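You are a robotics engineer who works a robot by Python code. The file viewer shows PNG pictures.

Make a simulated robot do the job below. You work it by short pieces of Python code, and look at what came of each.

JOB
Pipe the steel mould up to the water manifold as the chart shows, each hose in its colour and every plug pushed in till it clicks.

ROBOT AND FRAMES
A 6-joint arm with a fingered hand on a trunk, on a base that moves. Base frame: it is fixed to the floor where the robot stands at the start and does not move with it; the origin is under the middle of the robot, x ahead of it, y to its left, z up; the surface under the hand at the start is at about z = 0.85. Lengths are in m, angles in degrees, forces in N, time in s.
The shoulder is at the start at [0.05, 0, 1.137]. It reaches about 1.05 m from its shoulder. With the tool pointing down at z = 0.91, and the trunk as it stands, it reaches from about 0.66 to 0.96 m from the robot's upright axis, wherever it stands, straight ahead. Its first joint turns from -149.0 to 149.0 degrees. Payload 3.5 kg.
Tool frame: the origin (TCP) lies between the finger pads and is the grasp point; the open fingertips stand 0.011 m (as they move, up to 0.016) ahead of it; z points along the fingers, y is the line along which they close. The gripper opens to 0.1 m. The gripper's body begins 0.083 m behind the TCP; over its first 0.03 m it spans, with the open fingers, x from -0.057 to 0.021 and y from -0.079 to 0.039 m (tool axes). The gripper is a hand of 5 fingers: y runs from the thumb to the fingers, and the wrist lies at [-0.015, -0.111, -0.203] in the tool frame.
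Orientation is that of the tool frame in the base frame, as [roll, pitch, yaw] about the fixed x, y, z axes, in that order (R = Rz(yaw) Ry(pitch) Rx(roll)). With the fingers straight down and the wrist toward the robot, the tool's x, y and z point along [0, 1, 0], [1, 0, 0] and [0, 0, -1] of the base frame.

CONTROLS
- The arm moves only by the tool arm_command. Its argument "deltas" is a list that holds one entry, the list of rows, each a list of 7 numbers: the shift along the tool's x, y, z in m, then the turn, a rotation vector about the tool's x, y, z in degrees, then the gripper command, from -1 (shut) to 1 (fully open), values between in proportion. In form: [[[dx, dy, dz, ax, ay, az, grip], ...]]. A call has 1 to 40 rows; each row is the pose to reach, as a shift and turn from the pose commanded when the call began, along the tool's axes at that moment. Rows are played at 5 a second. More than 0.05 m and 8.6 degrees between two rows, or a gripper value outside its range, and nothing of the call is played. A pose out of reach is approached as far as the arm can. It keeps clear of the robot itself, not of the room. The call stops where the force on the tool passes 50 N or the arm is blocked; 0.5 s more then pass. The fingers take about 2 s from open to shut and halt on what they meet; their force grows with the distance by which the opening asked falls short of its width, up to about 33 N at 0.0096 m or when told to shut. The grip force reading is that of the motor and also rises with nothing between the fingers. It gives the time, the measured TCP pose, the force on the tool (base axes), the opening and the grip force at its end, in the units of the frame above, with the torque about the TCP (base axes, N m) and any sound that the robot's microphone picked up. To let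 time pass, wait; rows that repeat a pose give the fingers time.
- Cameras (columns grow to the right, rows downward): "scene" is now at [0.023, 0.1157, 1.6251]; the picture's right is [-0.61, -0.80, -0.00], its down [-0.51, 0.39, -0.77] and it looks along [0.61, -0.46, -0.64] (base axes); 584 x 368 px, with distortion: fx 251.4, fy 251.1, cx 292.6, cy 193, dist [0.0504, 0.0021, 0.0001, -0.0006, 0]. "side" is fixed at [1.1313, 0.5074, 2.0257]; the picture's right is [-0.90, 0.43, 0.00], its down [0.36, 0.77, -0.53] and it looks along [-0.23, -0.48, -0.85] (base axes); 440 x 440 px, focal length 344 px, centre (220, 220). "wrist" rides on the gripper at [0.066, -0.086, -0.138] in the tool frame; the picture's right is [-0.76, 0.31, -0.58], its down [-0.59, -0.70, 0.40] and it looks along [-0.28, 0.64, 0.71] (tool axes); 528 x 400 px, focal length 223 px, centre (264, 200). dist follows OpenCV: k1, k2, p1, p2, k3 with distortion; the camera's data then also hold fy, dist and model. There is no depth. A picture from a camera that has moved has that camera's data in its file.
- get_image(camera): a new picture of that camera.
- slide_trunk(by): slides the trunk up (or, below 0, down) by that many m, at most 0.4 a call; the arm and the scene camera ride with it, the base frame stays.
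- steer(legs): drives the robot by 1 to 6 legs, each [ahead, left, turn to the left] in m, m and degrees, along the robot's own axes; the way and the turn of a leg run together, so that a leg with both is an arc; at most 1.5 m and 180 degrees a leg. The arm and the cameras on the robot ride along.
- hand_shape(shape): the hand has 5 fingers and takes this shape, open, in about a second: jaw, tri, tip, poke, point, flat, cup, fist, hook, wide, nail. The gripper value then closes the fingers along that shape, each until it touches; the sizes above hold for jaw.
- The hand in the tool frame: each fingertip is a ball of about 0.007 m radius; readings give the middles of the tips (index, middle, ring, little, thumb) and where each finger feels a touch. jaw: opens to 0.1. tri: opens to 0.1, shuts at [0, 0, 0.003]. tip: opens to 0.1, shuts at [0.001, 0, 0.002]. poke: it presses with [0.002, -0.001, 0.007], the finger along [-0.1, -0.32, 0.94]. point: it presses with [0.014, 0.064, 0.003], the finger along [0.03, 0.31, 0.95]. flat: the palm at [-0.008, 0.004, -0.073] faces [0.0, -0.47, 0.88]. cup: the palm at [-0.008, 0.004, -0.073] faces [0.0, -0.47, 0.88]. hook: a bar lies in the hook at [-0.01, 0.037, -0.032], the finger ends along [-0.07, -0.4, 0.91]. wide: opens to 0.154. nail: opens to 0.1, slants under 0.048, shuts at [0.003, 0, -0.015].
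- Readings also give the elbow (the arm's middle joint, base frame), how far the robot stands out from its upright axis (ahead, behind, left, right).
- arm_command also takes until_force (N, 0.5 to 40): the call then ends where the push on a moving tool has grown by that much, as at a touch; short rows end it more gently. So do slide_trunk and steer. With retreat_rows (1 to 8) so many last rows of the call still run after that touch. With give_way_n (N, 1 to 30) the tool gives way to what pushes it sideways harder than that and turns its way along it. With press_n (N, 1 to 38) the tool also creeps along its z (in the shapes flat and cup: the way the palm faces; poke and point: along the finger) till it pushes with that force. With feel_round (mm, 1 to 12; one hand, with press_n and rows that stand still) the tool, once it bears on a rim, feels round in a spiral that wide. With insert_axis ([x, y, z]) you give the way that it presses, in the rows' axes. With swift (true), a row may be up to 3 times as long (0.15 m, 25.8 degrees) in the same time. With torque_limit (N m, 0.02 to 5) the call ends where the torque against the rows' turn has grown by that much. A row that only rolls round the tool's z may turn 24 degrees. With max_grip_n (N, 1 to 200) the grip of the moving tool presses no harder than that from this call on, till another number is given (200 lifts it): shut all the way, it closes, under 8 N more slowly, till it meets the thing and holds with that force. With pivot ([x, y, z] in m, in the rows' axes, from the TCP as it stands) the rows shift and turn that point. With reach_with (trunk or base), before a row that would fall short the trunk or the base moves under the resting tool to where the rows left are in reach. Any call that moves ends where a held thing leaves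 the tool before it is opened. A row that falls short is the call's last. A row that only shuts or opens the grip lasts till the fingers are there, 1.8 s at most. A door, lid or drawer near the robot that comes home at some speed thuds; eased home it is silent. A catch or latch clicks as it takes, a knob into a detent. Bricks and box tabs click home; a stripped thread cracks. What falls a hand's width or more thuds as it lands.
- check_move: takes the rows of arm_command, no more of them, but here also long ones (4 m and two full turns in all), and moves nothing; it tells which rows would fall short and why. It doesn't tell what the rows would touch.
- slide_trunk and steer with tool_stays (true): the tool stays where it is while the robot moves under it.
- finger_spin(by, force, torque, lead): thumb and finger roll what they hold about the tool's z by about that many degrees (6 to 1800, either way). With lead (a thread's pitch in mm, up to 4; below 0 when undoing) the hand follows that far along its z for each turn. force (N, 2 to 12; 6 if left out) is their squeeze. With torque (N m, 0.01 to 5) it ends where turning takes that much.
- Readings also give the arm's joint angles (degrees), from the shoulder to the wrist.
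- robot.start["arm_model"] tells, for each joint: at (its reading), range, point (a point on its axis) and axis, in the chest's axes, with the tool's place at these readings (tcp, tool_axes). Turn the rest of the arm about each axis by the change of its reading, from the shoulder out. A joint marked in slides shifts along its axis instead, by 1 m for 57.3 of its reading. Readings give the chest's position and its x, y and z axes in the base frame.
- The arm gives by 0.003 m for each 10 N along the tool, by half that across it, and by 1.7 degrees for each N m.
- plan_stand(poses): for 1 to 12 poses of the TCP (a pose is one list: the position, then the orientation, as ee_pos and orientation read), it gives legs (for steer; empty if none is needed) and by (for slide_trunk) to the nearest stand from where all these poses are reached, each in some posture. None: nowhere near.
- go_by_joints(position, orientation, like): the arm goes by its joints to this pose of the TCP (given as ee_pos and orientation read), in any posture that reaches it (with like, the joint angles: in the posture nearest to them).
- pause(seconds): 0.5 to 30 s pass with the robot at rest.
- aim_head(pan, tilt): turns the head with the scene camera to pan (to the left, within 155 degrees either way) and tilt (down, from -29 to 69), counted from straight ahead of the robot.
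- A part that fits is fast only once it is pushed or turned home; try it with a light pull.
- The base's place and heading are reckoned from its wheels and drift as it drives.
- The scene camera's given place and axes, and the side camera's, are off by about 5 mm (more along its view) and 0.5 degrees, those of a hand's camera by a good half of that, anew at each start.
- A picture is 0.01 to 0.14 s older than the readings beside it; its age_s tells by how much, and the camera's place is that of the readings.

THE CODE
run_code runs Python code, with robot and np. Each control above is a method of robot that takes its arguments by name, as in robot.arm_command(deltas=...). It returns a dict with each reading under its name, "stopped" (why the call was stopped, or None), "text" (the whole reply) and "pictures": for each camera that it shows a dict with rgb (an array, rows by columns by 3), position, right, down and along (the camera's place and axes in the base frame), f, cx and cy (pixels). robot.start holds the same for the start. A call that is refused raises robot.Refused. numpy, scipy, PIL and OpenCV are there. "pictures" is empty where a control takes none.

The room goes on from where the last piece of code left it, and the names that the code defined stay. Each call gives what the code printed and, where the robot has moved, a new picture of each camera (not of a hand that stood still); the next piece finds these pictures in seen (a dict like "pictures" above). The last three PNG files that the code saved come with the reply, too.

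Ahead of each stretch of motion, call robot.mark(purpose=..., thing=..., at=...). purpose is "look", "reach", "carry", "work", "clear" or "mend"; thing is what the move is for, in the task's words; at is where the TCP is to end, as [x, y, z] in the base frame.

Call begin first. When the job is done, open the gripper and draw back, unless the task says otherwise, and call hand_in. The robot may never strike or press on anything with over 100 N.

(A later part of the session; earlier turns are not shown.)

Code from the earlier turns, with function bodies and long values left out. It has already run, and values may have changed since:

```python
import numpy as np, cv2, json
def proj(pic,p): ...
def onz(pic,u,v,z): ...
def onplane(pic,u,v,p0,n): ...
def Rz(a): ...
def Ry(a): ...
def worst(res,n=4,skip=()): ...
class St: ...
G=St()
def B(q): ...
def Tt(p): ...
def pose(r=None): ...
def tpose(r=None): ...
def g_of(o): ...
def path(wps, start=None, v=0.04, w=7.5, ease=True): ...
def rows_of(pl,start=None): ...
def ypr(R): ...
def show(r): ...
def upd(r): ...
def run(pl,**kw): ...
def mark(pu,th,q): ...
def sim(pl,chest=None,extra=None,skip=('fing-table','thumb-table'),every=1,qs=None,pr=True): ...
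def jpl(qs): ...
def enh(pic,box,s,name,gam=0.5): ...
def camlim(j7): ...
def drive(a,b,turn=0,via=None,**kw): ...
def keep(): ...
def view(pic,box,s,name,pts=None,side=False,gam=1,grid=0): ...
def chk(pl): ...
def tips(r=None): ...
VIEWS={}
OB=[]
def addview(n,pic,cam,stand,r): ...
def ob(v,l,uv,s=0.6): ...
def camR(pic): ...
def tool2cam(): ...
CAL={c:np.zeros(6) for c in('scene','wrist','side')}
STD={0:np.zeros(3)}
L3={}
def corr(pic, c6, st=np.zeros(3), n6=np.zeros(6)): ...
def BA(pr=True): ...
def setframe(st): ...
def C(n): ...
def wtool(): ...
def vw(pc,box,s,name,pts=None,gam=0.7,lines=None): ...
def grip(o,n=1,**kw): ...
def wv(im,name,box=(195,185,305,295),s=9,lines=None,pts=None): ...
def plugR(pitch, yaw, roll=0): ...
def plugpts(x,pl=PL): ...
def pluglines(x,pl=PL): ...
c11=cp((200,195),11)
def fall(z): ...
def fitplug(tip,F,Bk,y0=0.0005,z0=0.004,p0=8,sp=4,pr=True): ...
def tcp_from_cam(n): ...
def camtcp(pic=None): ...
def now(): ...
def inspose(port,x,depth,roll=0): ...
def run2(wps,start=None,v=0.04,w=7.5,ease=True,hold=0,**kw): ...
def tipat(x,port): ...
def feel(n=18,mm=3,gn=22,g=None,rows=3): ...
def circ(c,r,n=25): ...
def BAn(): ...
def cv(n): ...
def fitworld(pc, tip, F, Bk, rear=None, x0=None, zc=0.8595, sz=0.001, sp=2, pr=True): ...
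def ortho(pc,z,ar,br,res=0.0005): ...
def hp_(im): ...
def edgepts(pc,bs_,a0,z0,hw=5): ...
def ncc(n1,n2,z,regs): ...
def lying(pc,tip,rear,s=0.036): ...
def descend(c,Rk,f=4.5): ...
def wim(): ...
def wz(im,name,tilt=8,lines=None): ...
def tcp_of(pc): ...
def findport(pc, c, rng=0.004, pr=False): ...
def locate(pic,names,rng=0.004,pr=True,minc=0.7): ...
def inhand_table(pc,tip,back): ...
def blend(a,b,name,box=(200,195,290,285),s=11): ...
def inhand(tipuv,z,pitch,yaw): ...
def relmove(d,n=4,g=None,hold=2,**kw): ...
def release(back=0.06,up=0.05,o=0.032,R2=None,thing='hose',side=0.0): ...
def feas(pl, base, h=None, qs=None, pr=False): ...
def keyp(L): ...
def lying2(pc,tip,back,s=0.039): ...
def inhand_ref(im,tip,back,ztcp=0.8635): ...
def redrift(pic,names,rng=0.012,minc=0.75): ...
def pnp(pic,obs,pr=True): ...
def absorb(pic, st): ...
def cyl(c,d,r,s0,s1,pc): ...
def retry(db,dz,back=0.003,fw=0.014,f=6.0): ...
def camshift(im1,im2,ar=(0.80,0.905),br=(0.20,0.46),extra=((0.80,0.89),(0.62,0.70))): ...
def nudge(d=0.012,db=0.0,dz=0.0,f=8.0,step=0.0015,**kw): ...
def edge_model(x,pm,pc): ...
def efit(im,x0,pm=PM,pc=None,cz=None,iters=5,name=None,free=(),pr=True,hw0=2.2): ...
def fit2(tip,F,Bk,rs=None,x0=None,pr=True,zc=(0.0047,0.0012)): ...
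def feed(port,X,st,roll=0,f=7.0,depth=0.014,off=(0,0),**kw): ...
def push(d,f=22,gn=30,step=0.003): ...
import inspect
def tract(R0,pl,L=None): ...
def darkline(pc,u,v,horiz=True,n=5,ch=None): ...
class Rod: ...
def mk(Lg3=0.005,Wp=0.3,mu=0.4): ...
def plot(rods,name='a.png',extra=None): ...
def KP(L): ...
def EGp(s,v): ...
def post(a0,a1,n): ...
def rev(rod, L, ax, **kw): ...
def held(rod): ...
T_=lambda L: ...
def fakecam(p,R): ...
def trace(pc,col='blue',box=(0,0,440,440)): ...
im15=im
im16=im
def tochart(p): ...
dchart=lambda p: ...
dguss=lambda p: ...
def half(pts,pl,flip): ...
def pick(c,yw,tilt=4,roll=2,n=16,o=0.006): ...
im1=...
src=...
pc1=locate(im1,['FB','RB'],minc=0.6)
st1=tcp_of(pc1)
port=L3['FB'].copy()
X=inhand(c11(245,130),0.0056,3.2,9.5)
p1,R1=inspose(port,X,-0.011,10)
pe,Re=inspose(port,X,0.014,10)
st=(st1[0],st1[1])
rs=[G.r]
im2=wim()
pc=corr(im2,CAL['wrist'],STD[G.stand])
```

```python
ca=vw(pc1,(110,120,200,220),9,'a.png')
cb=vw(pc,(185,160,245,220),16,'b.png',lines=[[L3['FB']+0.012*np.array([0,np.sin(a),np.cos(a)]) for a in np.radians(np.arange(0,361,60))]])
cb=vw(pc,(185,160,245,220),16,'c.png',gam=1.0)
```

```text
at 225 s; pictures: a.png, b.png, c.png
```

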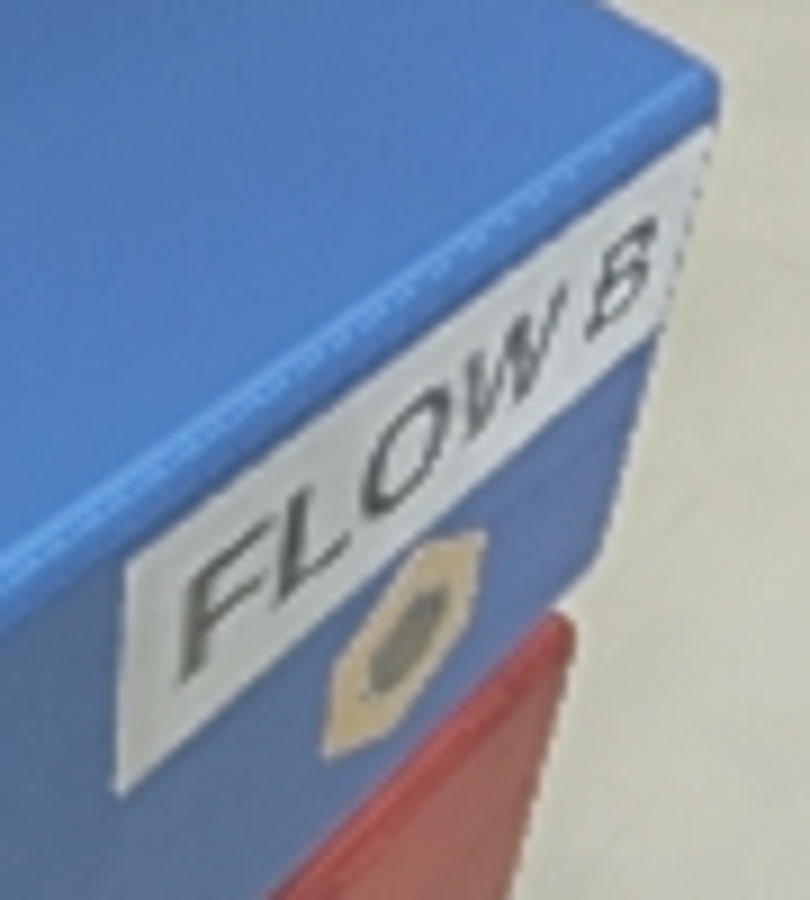

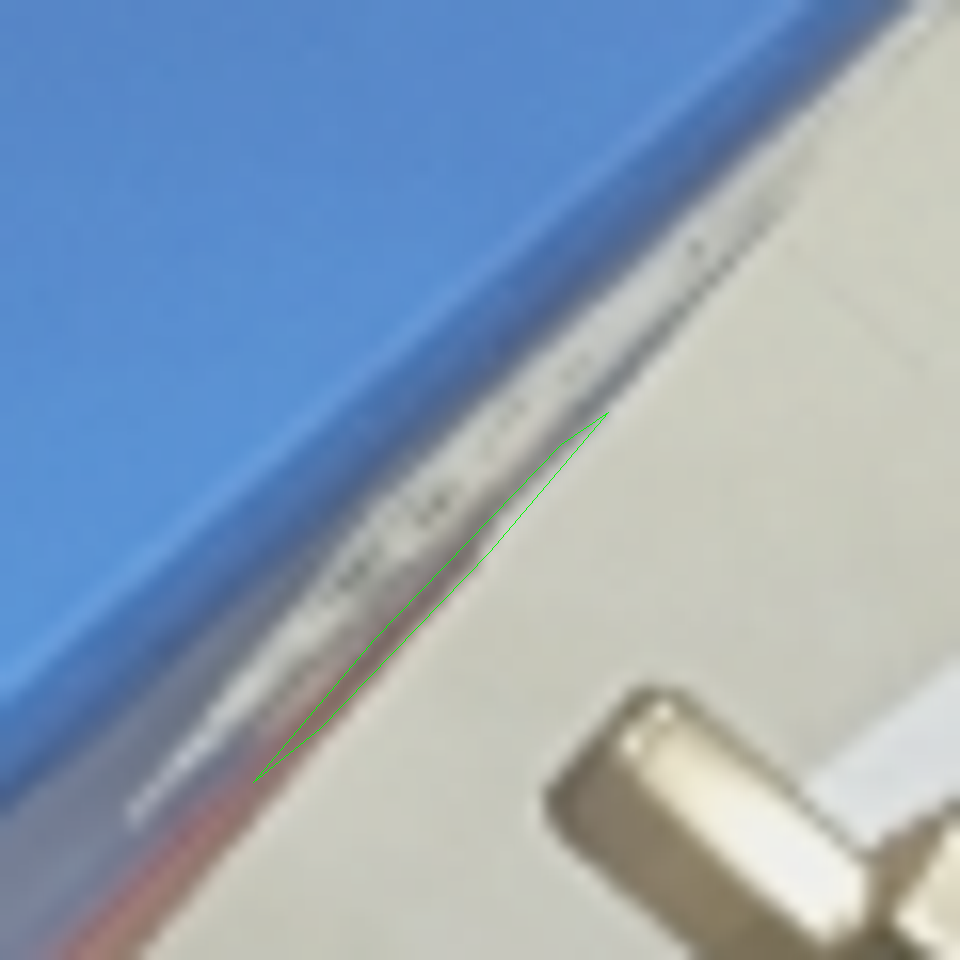

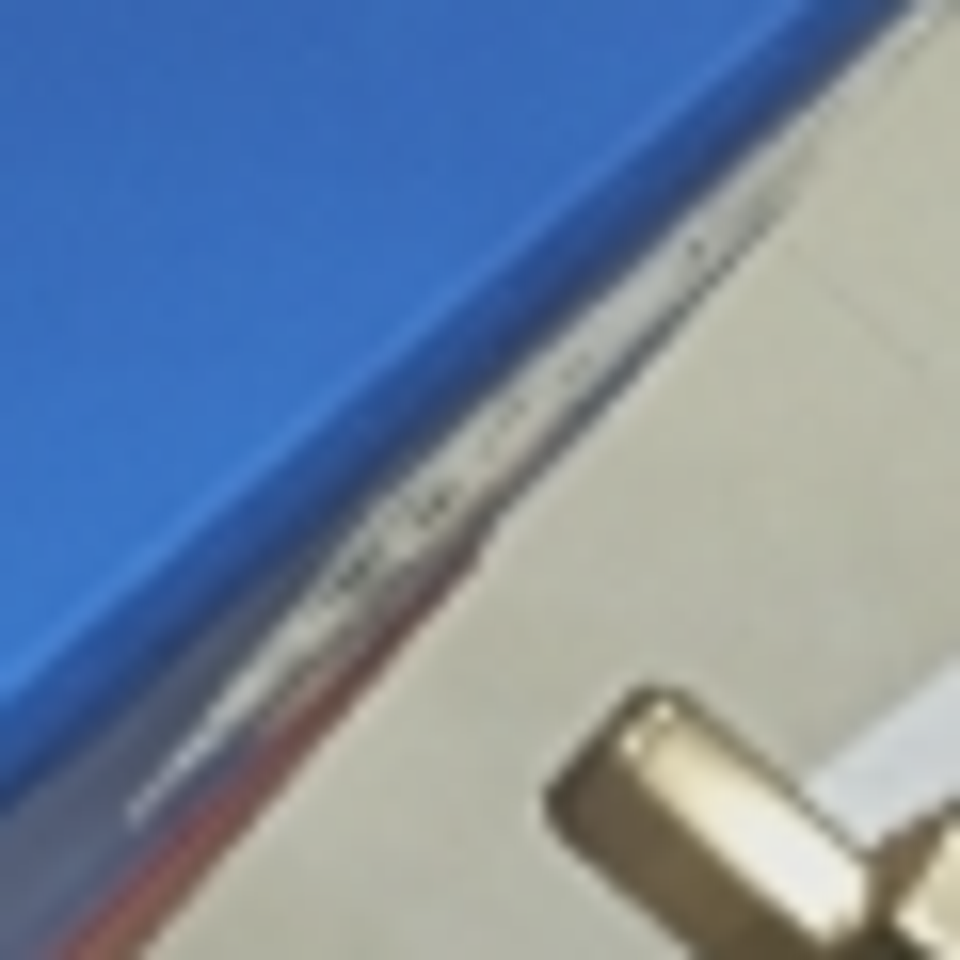

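```python
n1=np.array([1.,0,0]);lb=onplane(pc1,*ca(116,800),port,n1);lt=onplane(pc1,*ca(126,565),port,n1);print(lb,lt,(proj(pc,lb)+0.5-[185,160])*16,(proj(pc,lt)+0.5-[185,160])*16)
pc2=pnp(im2,[(port,cb(410,565),0.7),(lb,cb(112,842),0.7)]);st2=tcp_of(pc2);print(st2[0])
X=inhand(c11(245,127),0.0055,3.0,9.0)
r=feed(port,X,st2,roll=10,f=7.0)
print(r['stopped'],r.get('heard'))
im3=wim();wz(im3,'a.png',tilt=4)
```

```text
[0.9253 0.1609 0.9794] [0.9253 0.1612 1.0021] [118.069  868.0896] [399.7432 523.8985]
pnp shift mm [ 0.6  0.9 -0.4] deg [-0.03  0.05  0.01] res [ 1.1  0.4 -0.8 -0.2]
[0.875  0.1296 0.9682]
in hand [0.038  0.0081 0.0055 3.     9.     0.    ]
t 227.1 stop stopped in row 7: the force on the tool changed by as much as was asked; the commanded pose now lies on the row's line, as far along as the tool got TCP(table) [0.8889 0.13   0.9695] yaw/roll/tilt [ 9.4 10.6  1.3] F [-0.7 -0.3  0.5] open 0.0133 gf 16.3 q [28.7, 84.4, 0.0, 9.4, -47.2, -72.7, 83.5]
   touch [[0.0056, 0.0123, 0.0032], [-0.0111, 0.0104, 0.0035], None, None, [-0.0013, -0.0067, 0.0015]]
   joints allow a turn about the tool's z of [80.0, -210.0]
   stopped in row 7 the force on the tool changed by as much as was asked; the commanded pose now lies on the row's line, as far along as the tool got
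rows 10
tip-port (mm) [ 1.5 -0.2  0.4] axis [1.    0.003 0.001]
stopped in row 7: the force on the tool changed by as much as was asked; the commanded pose now lies on the row's line, as far along as the tool got None
at 227 s; pictures: scene, wrist, side, a.png
```

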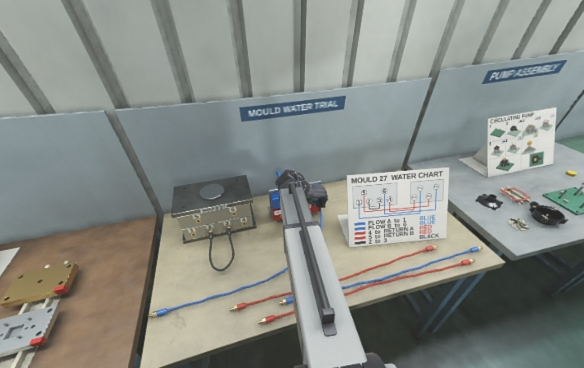

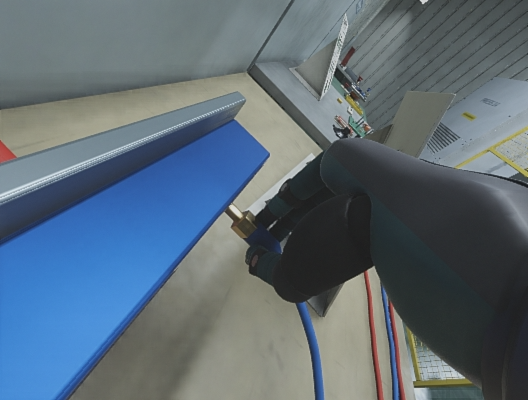

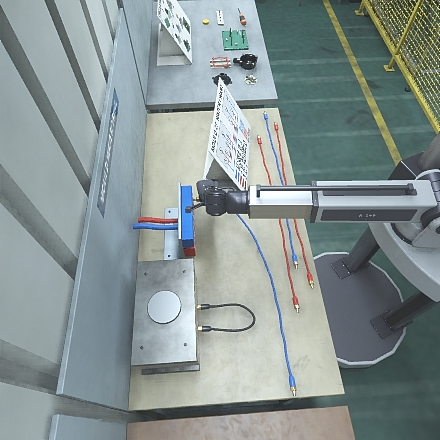

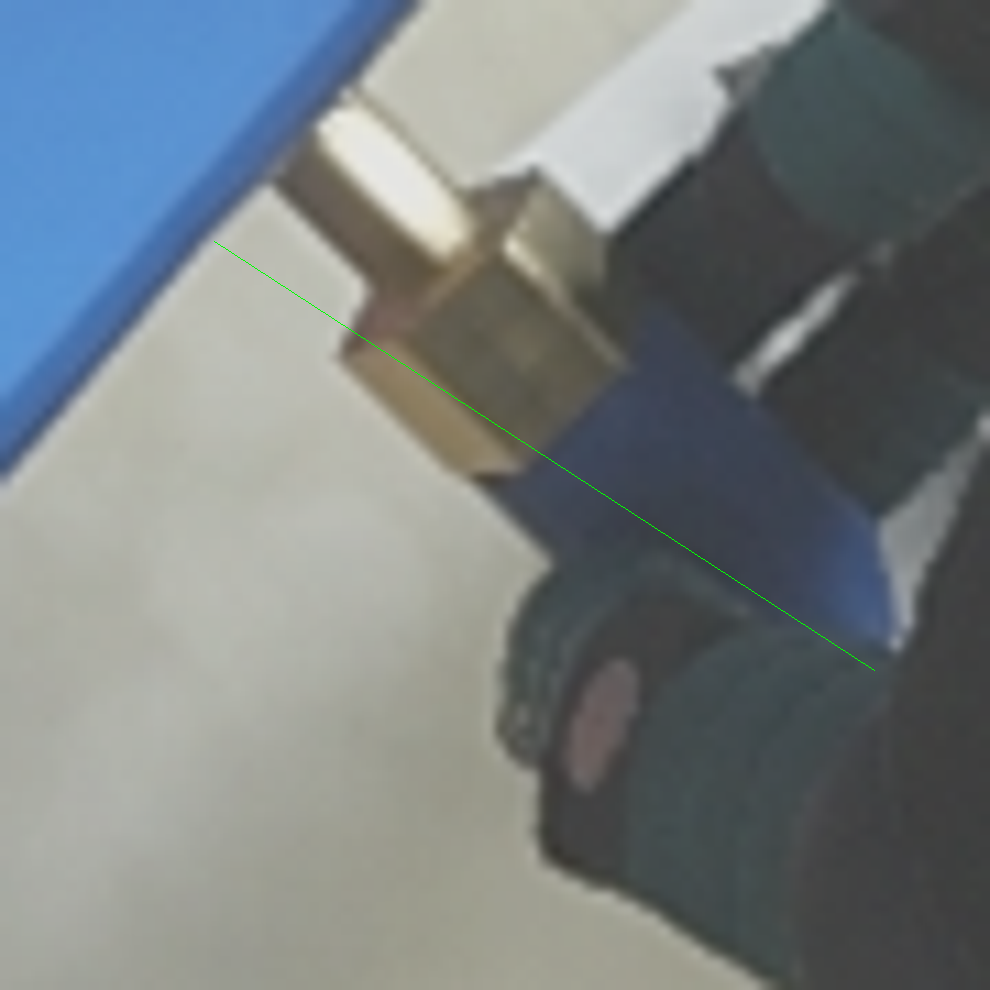

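```python
rs=[G.r];print(G.r['fingertips'],G.r['torque'])
x2=fit2(np.array(c11(245,127)),T_([(493,166),(445,243),(352,338),(308,358)]),T_([(622,275),(583,358),(478,466),(447,476)]),[G.log[-2][0]],zc=(0.0037,0.0012))
x3=fit2(None,T_([(535,170),(503,243),(405,338),(340,352)]),T_([(630,367),(525,470),(470,476)]),rs,zc=(0.0037,0.0012))
pc3=corr(im3,CAL['wrist'],STD[G.stand]);p3,R3=tcp_of(pc3)
print('before',(st2[0]+st2[1]@x2[:3]-port)*1000,'now',(p3+R3@x3[:3]-port)*1000,(R3@plugR(x3[3],x3[4]))[:,0])
blend(im2,im3,'a.png')
ps=robot.get_image(camera='side')['pictures']['side'];pcS=corr(ps,CAL['side']);cs=vw(pcS,(175,180,235,240),15,'b.png',pts={'FB':port})
```

```text
[[0.0064, 0.0164, 0.0042], [-0.0122, 0.0149, 0.0032], [-0.0269, 0.0091, 0.0007], [-0.0431, 0.0103, -0.0109], [0.0006, -0.012, 0.0016]] [-0.05, -0.01, -0.06]
tip [0.038  0.0082 0.0055] pitch,yaw,roll [ 3.1  8.5 13. ] centre [0.0025 0.0034] cost 13.0 sig [0.0007 0.9136 0.772 ]
tip [0.0365 0.008  0.0009] pitch,yaw,roll [ -2.9   7.9 -43.1] centre [0.0029 0.0028] cost 13.5 sig [0.0008 1.0199 1.0033]
before [-11.1844   0.259   -0.577 ] now [-0.1852  0.3277  4.8323] [0.9943 0.0405 0.0989]
at 227 s; pictures: a.png, b.png
```

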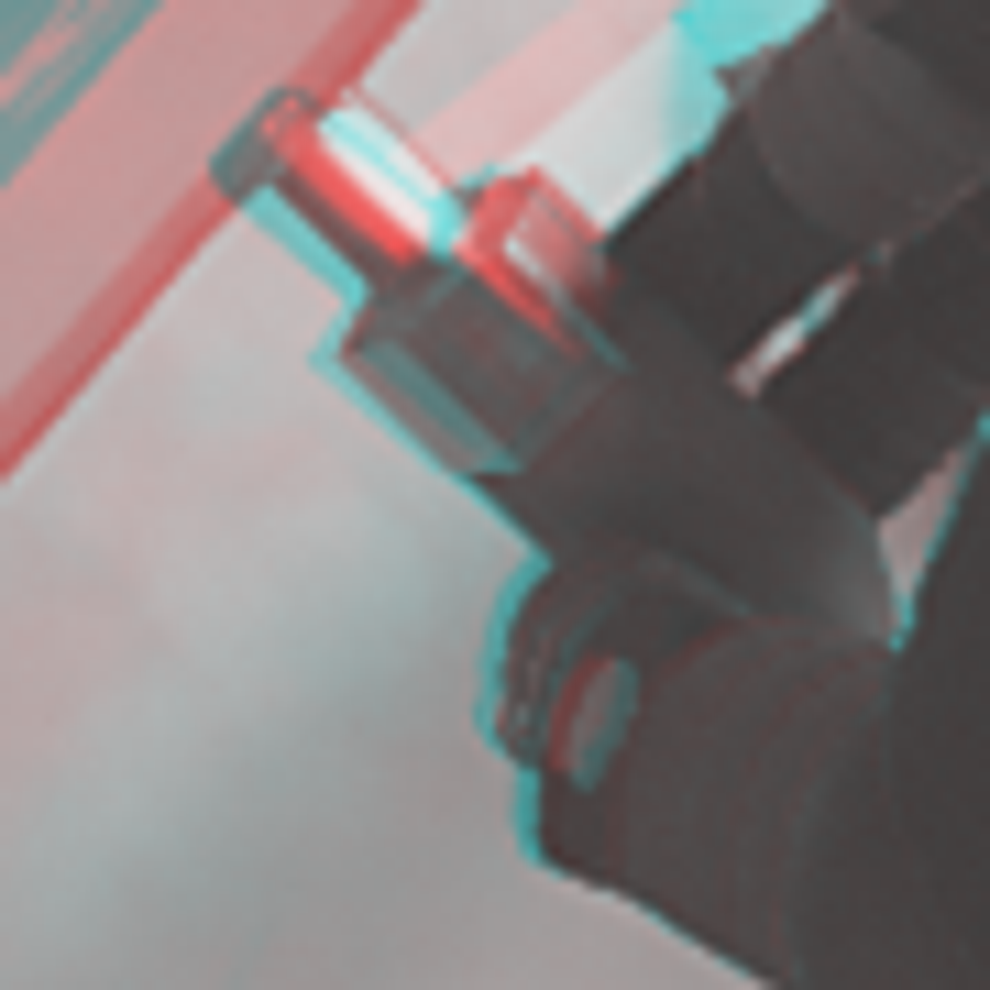

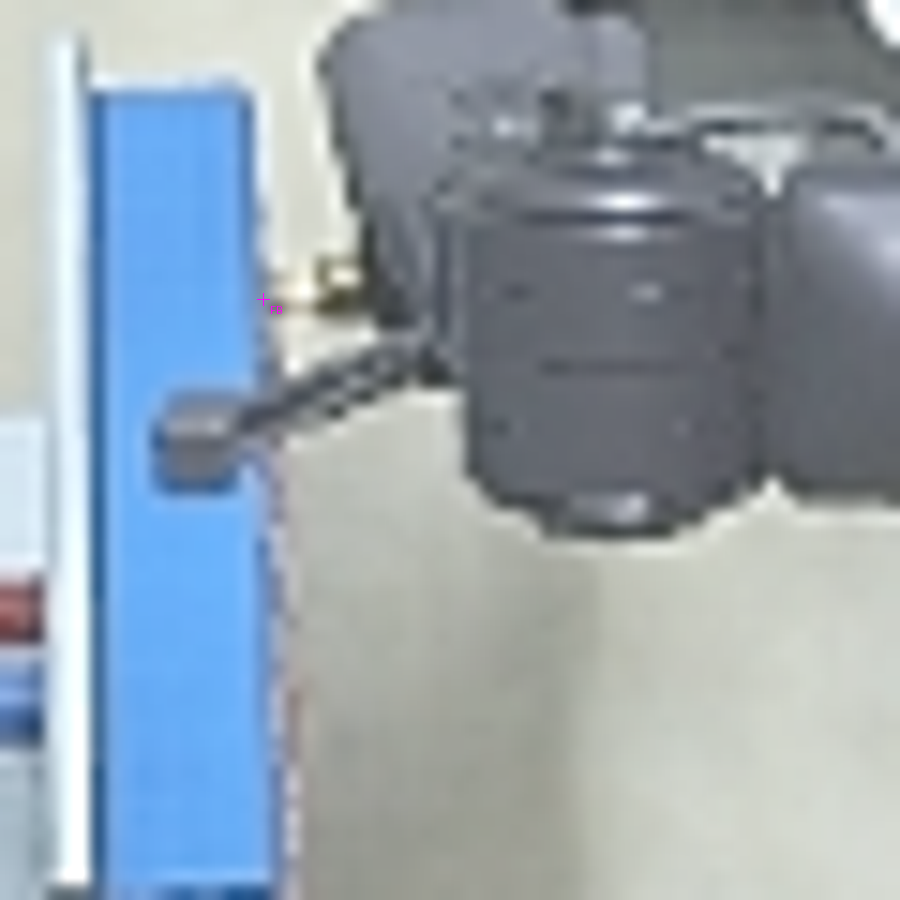

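```python
def tiprows(X,seq,st=None):
    # seq: (da,db,dz [mm] of the tip from now, extra nose-down deg, extra yaw-left deg)
    p,R=st or now();t=p+R@X[:3];pl=[]
    for s in seq:
        s=list(s)+[0,0][:5-len(s)];R2=Rz(s[4])@Ry(s[3])@R;pl.append((t+np.array(s[:3])/1000-R2@X[:3],R2,G.grip))
    return rows_of(pl,(p,R))
X=np.r_[x3[:5],0]
seq=[(-1,1.4,-2.2,2,-1),(0.4,1.4,-2.8,3.5,-2),(0.9,0.6,-4.0,3.5,-2),(1.1,-0.3,-5.2,3.5,-2),(1.3,-1.2,-6.4,3.5,-2),(1.6,-2.0,-7.5,3.5,-2),(3,-1.5,-7,3.5,-2),(4.5,-0.8,-6.3,3.5,-2),(6,-0.3,-6,3.5,-2),(7.5,-0.3,-6,3.5,-2),(9,-0.3,-6,3.5,-2)]
r=robot.arm_command(deltas=[tiprows(X,seq)],until_force=6.0);upd(r);tipat(X,port);print(r['torque'])
im4=wim();wz(im4,'a.png',tilt=4)
```

```text
t 229.7 stop stopped in row 9: the force on the tool changed by as much as was asked; the commanded pose now lies on the row's line, as far along as the tool got TCP(table) [0.8919 0.1273 0.9645] yaw/roll/tilt [ 8. 10. -2.] F [-0.9  0.1 -0.6] open 0.013 gf 16.3 q [28.5, 84.4, 0.0, 10.4, -47.0, -76.7, 82.3]
   touch [[0.0061, 0.0118, 0.0027], [-0.0106, 0.0087, 0.0038], None, None, [0.0005, -0.007, 0.0027]]
   joints allow a turn about the tool's z of [70.0, -210.0]
   stopped in row 9 the force on the tool changed by as much as was asked; the commanded pose now lies on the row's line, as far along as the tool got
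tip-port (mm) [ 2.3 -2.3 -2.6] axis [0.999 0.008 0.039]
[-0.02, -0.04, -0.01]
at 230 s; pictures: scene, wrist, side, a.png
```

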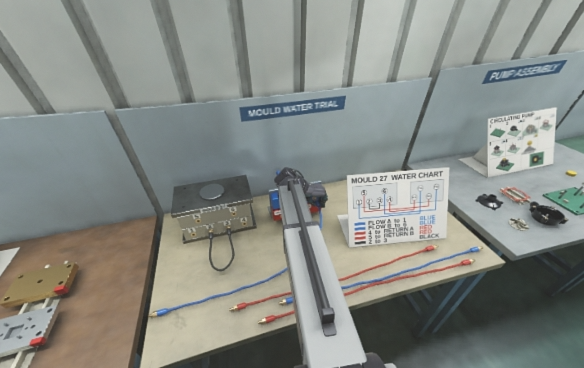

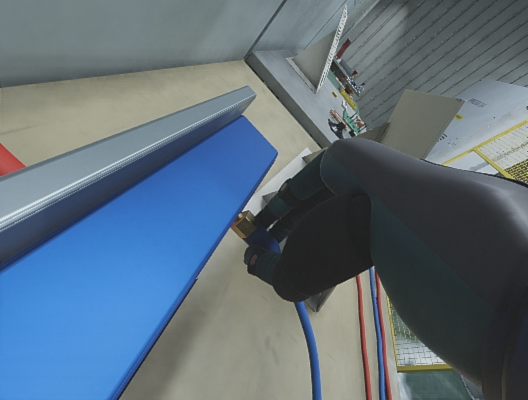

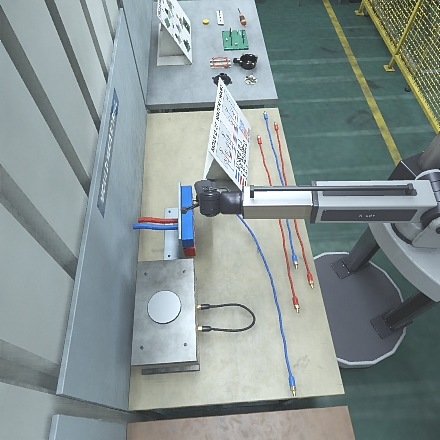

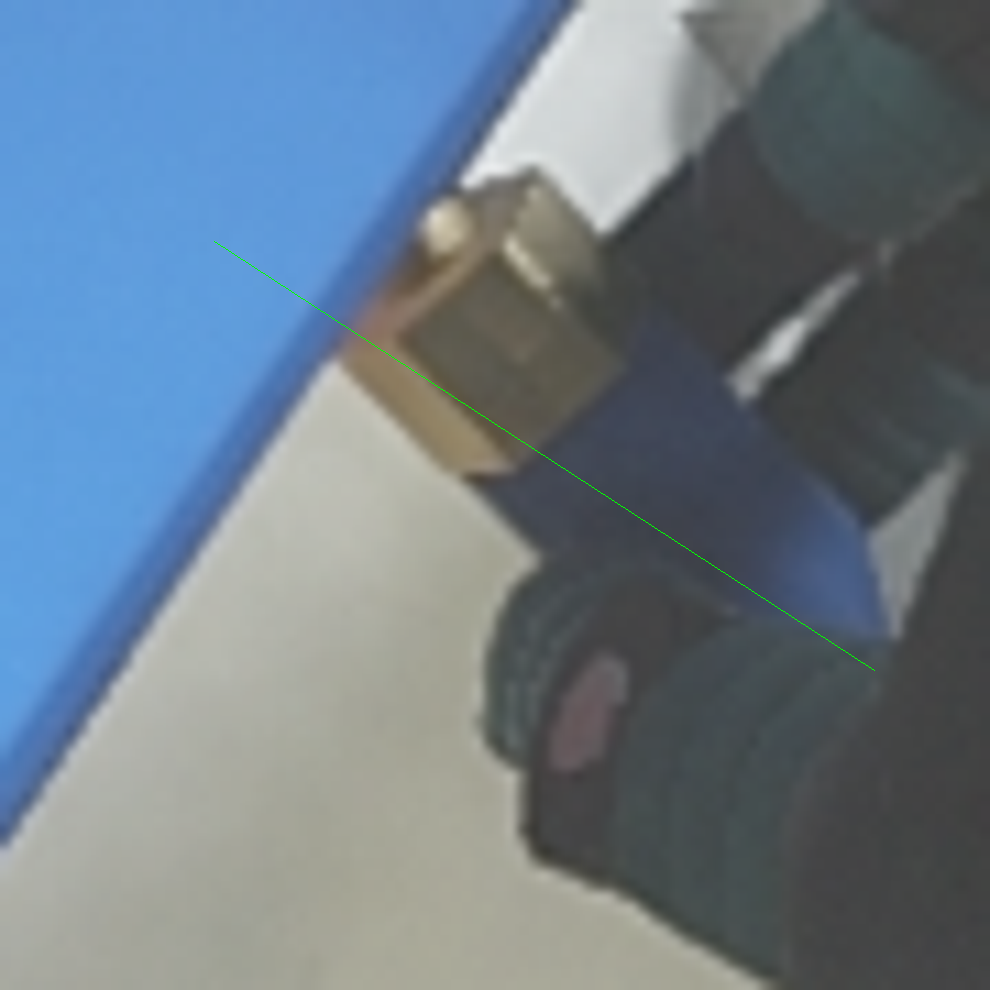

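```python
def blueedge(im):
    rgb=im['rgb'].astype(float);bl=rgb[...,2]-rgb[...,0];out=[]
    for v in list(range(150,200,6))+list(range(250,390,12)):
        row=bl[v];ok=np.where(row[:300]>45)[0]
        if len(ok)<20: continue
        runs=np.split(ok,np.where(np.diff(ok)>1)[0]+1);run=max(runs,key=len);u=run[-1]
        a,b=np.median(row[u-3:u]),np.median(row[u+3:u+6]);h=(a+b)/2
        k=u-2
        while row[k+1]>h: k+=1
        out.append((k+(row[k]-h)/(row[k]-row[k+1]),v))
    return out
for n_,im_ in(('im3',im3),('im4',im4)):
    pc_=corr(im_,CAL['wrist'],STD[G.stand]);P=np.array([onz(pc_,u,v,1.005) for u,v in blueedge(im_)]);k=np.polyfit(P[:,1],P[:,0],1);print(n_,pc_['position'].round(4),'edge a at b=.16',np.polyval(k,0.16).round(4),k[0].round(4),np.std(P[:,0]-np.polyval(k,P[:,1])).round(4))
cs_=[]
for n_,im_ in(('a',im2),('b',im3),('c',im4)):
    pc_=corr(im_,CAL['wrist'],STD[G.stand]);cs_.append(vw(pc_,(200,70,300,180),8,n_+'.png',lines=[[(0.9265,0.2,1.005),(0.9265,0.0916,1.005),(0.965,0.0916,1.005)],[(0.965,0.2,1.02),(0.965,0.083,1.02),(0.973,0.083,1.02)]]))
```

```text
im3 [0.9303 0.2455 1.0856] edge a at b=.16 0.9264 -0.0132 0.0009
im4 [0.9436 0.2426 1.0775] edge a at b=.16 0.9266 -0.0095 0.0005
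at 230 s; pictures: a.png, b.png, c.png
```

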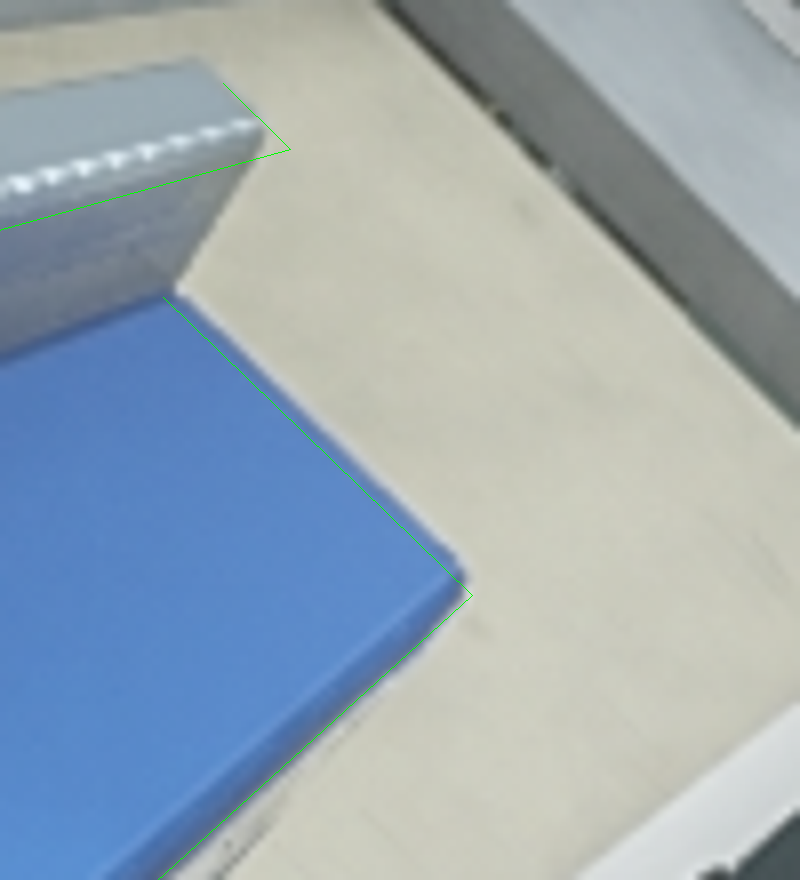

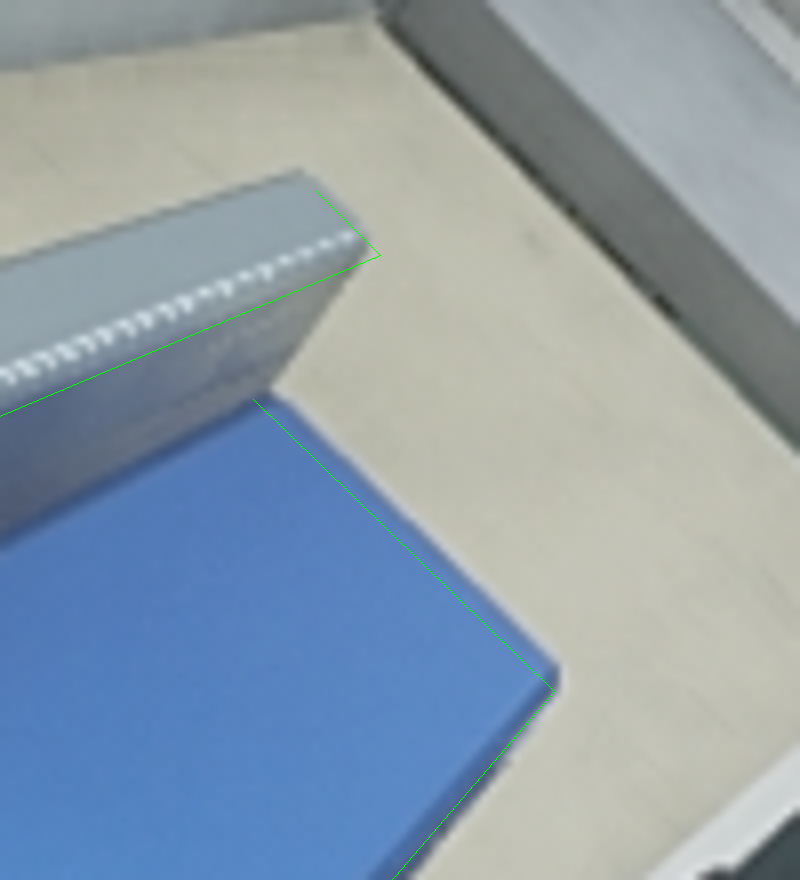

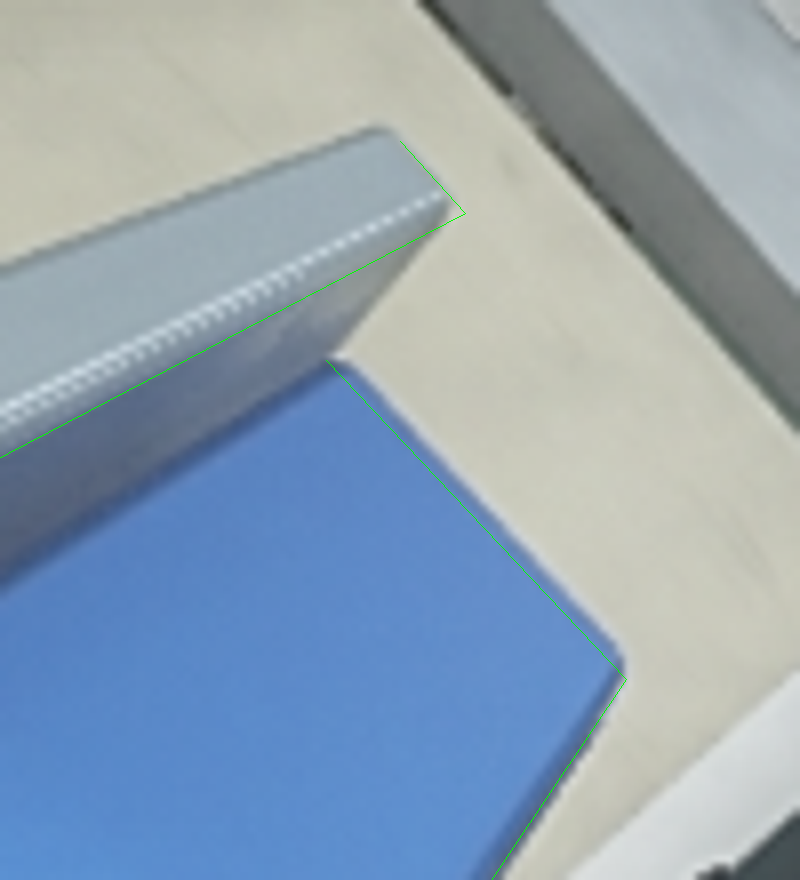

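```python
def slide(X,db,dz,n=4,N=3.0,hold=2):
    p,R=now();seq=[(0,db*(i+1)/n,dz*(i+1)/n) for i in range(n)];seq+=[seq[-1]]*hold
    r=robot.arm_command(deltas=[tiprows(X,seq,(p,R))],press_n=N,insert_axis=[float(v) for v in R.T@[1,0,0]]);upd(r);tipat(X,port);print(r['text'].split('head pan')[-1][:300]);return r
r=slide(X,1.6,2.0)
im5=wim();wz(im5,'a.png',tilt=4)
```

```text
t 231.1 stop None TCP(table) [0.8912 0.1292 0.9668] yaw/roll/tilt [ 8.   9.8 -2.2] F [-2.6 -0.5 -1.6] open 0.013 gf 16.4 q [28.4, 84.5, 0.0, 10.5, -47.0, -76.9, 82.2]
   mean force [-2.63, 0.84, -2.2]
   touch [[0.0064, 0.0114, 0.0032], [-0.0101, 0.0087, 0.0035], None, None, [0.0001, -0.0069, 0.0015]]
   joints allow a turn about the tool's z of [70.0, -210.0]
tip-port (mm) [ 3.3 -0.6 -0.3] axis [0.999 0.007 0.036]
, tilt: [-37.3, 39.9]
at 231 s; pictures: scene, wrist, side, a.png
```

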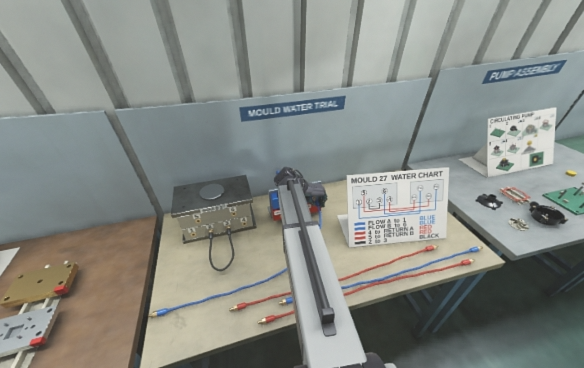

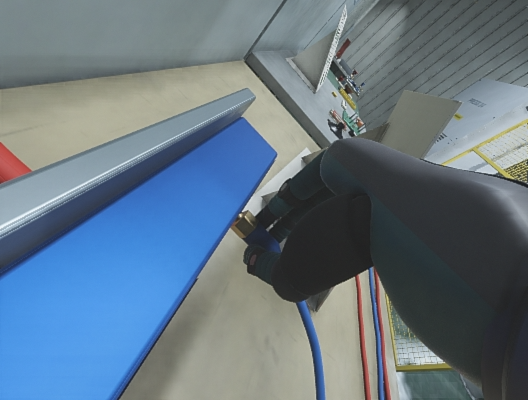

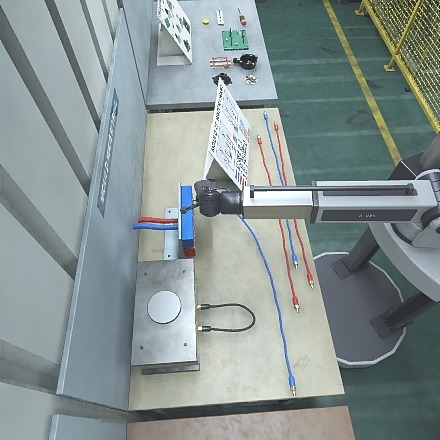

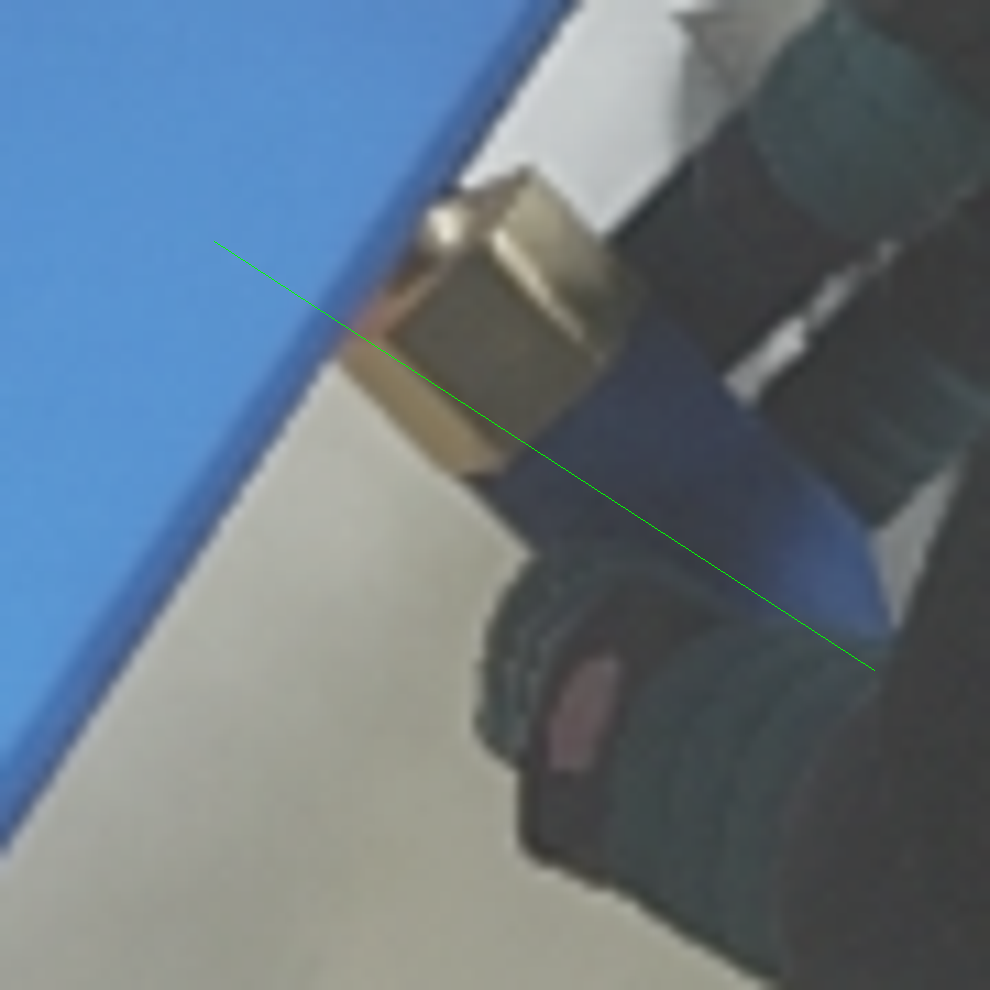

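```python
print(G.r['torque'])
r=slide(X,0.6,-2.0,n=3,N=6.0,hold=3);print(np.array(r['mean force'])@G.RT,r['torque'])
im5=wim();wz(im5,'a.png',tilt=4)
```

```text
[0.04, 0.03, -0.04]
t 232.5 stop None TCP(table) [0.8933 0.1291 0.9658] yaw/roll/tilt [ 7.9  9.8 -2.2] F [-5.2 -0.5 -0.6] open 0.013 gf 16.0 q [28.3, 84.4, 0.0, 10.5, -47.1, -76.9, 82.5]
   mean force [-4.12, 0.97, -1.0]
   touch [[0.0062, 0.0122, 0.0024], [-0.0105, 0.0093, 0.0036], None, None, [-0.0002, -0.0069, 0.0013]]
   joints allow a turn about the tool's z of [70.0, -210.0]
tip-port (mm) [ 4.4 -1.1 -2.1] axis [0.999 0.007 0.035]
, tilt: [-37.3, 39.9]
[-4.1914 -0.5894 -1.    ] [0.02, 0.01, -0.06]
at 233 s; pictures: scene, wrist, side, a.png
```

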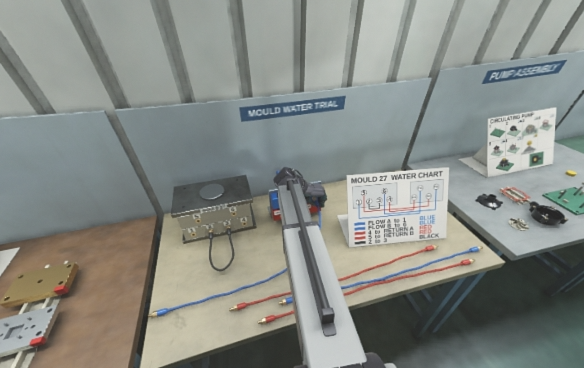

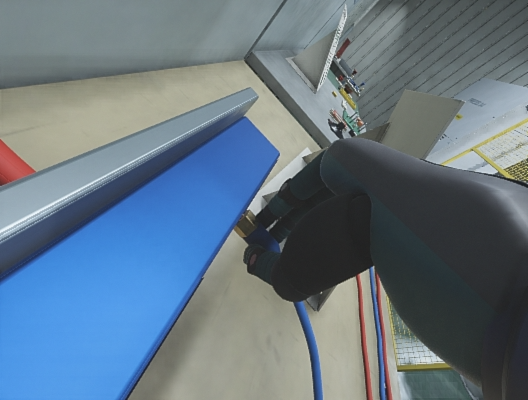

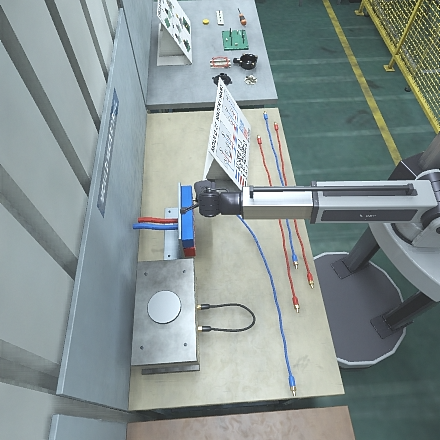

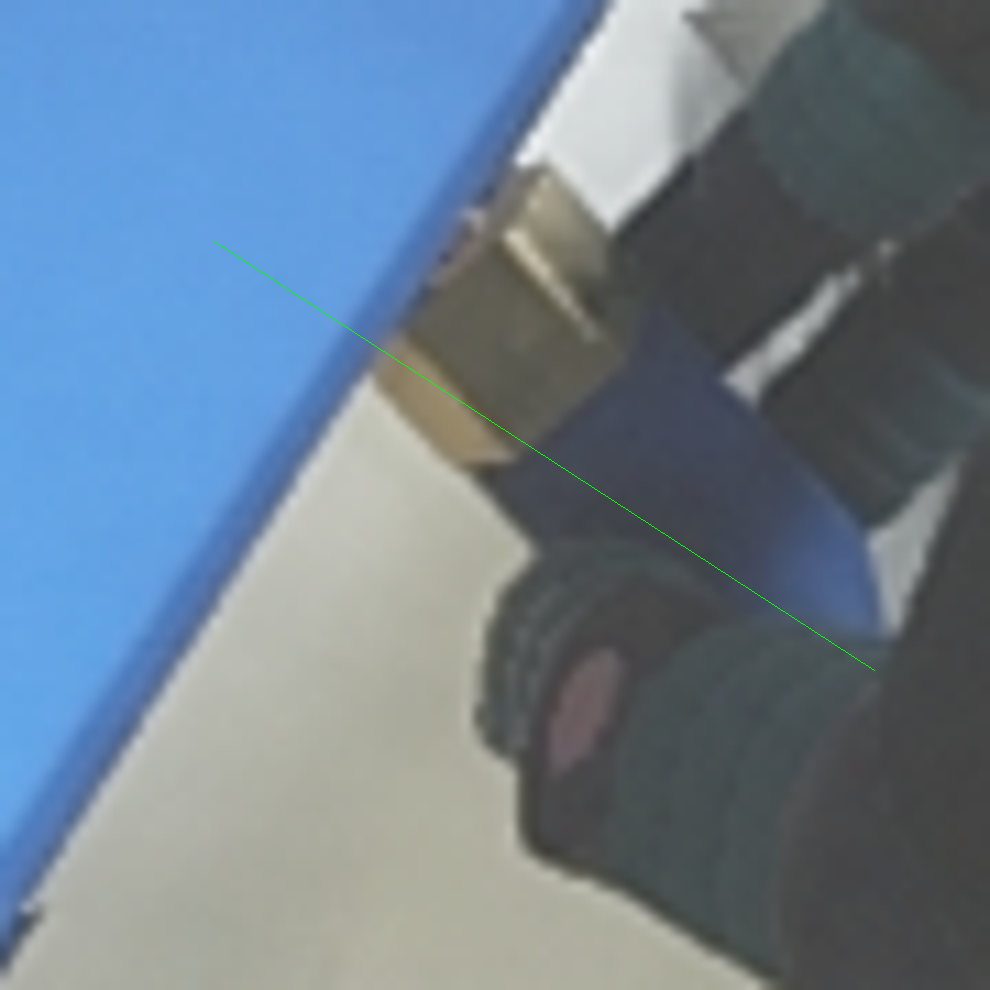

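```python
def push2(d,dz=0.0,db=0.0,tilt=0.0,yaw=0.0,f=20,gn=30,step=0.003,pre=1):
    p,R=now();n=int(np.ceil(d/step));pl=[(p+[0,db*0.5,dz*0.5],R,G.grip)]*pre;c=p+R@[0,0.002,0.003]
    for i in range(n):
        k=(i+1)/n;k2=min(1,k*1.3);R2=Rz(yaw*k2)@Ry(-tilt*k2)@R;pl.append((c+[d*k,db,dz]-R2@[0,0.002,0.003],R2,G.grip))
    r=robot.arm_command(deltas=[rows_of(pl,(p,R))],until_force=f,max_grip_n=gn);upd(r);tipat(X,port);return r
r=push2(0.018,dz=-0.0012,tilt=4,yaw=-2,f=19)
im6=wim();wz(im6,'a.png',tilt=4)
ps=robot.get_image(camera='side')['pictures']['side'];pcS=corr(ps,CAL['side']);cs=vw(pcS,(175,180,235,240),15,'b.png',pts={'FB':port})
```

```text
t 234.4 stop None TCP(table) [0.9054 0.1283 0.9637] yaw/roll/tilt [ 4.9 10.3  1.4] F [-23.6  -3.    2.2] open 0.0106 gf 16.1 q [28.2, 84.1, 0.0, 11.1, -47.5, -76.3, 87.0]
   touch [[0.0057, 0.0112, 0.0018], [-0.0116, 0.0088, 0.0035], [-0.0245, 0.0057, 0.0018], None, [-0.0074, -0.008, 0.0027]]
   joints allow a turn about the tool's z of [80.0, -210.0]
tip-port (mm) [15.5 -3.9 -1.1] axis [ 0.995 -0.038  0.098]
at 234 s; pictures: scene, wrist, side, a.png, b.png
```

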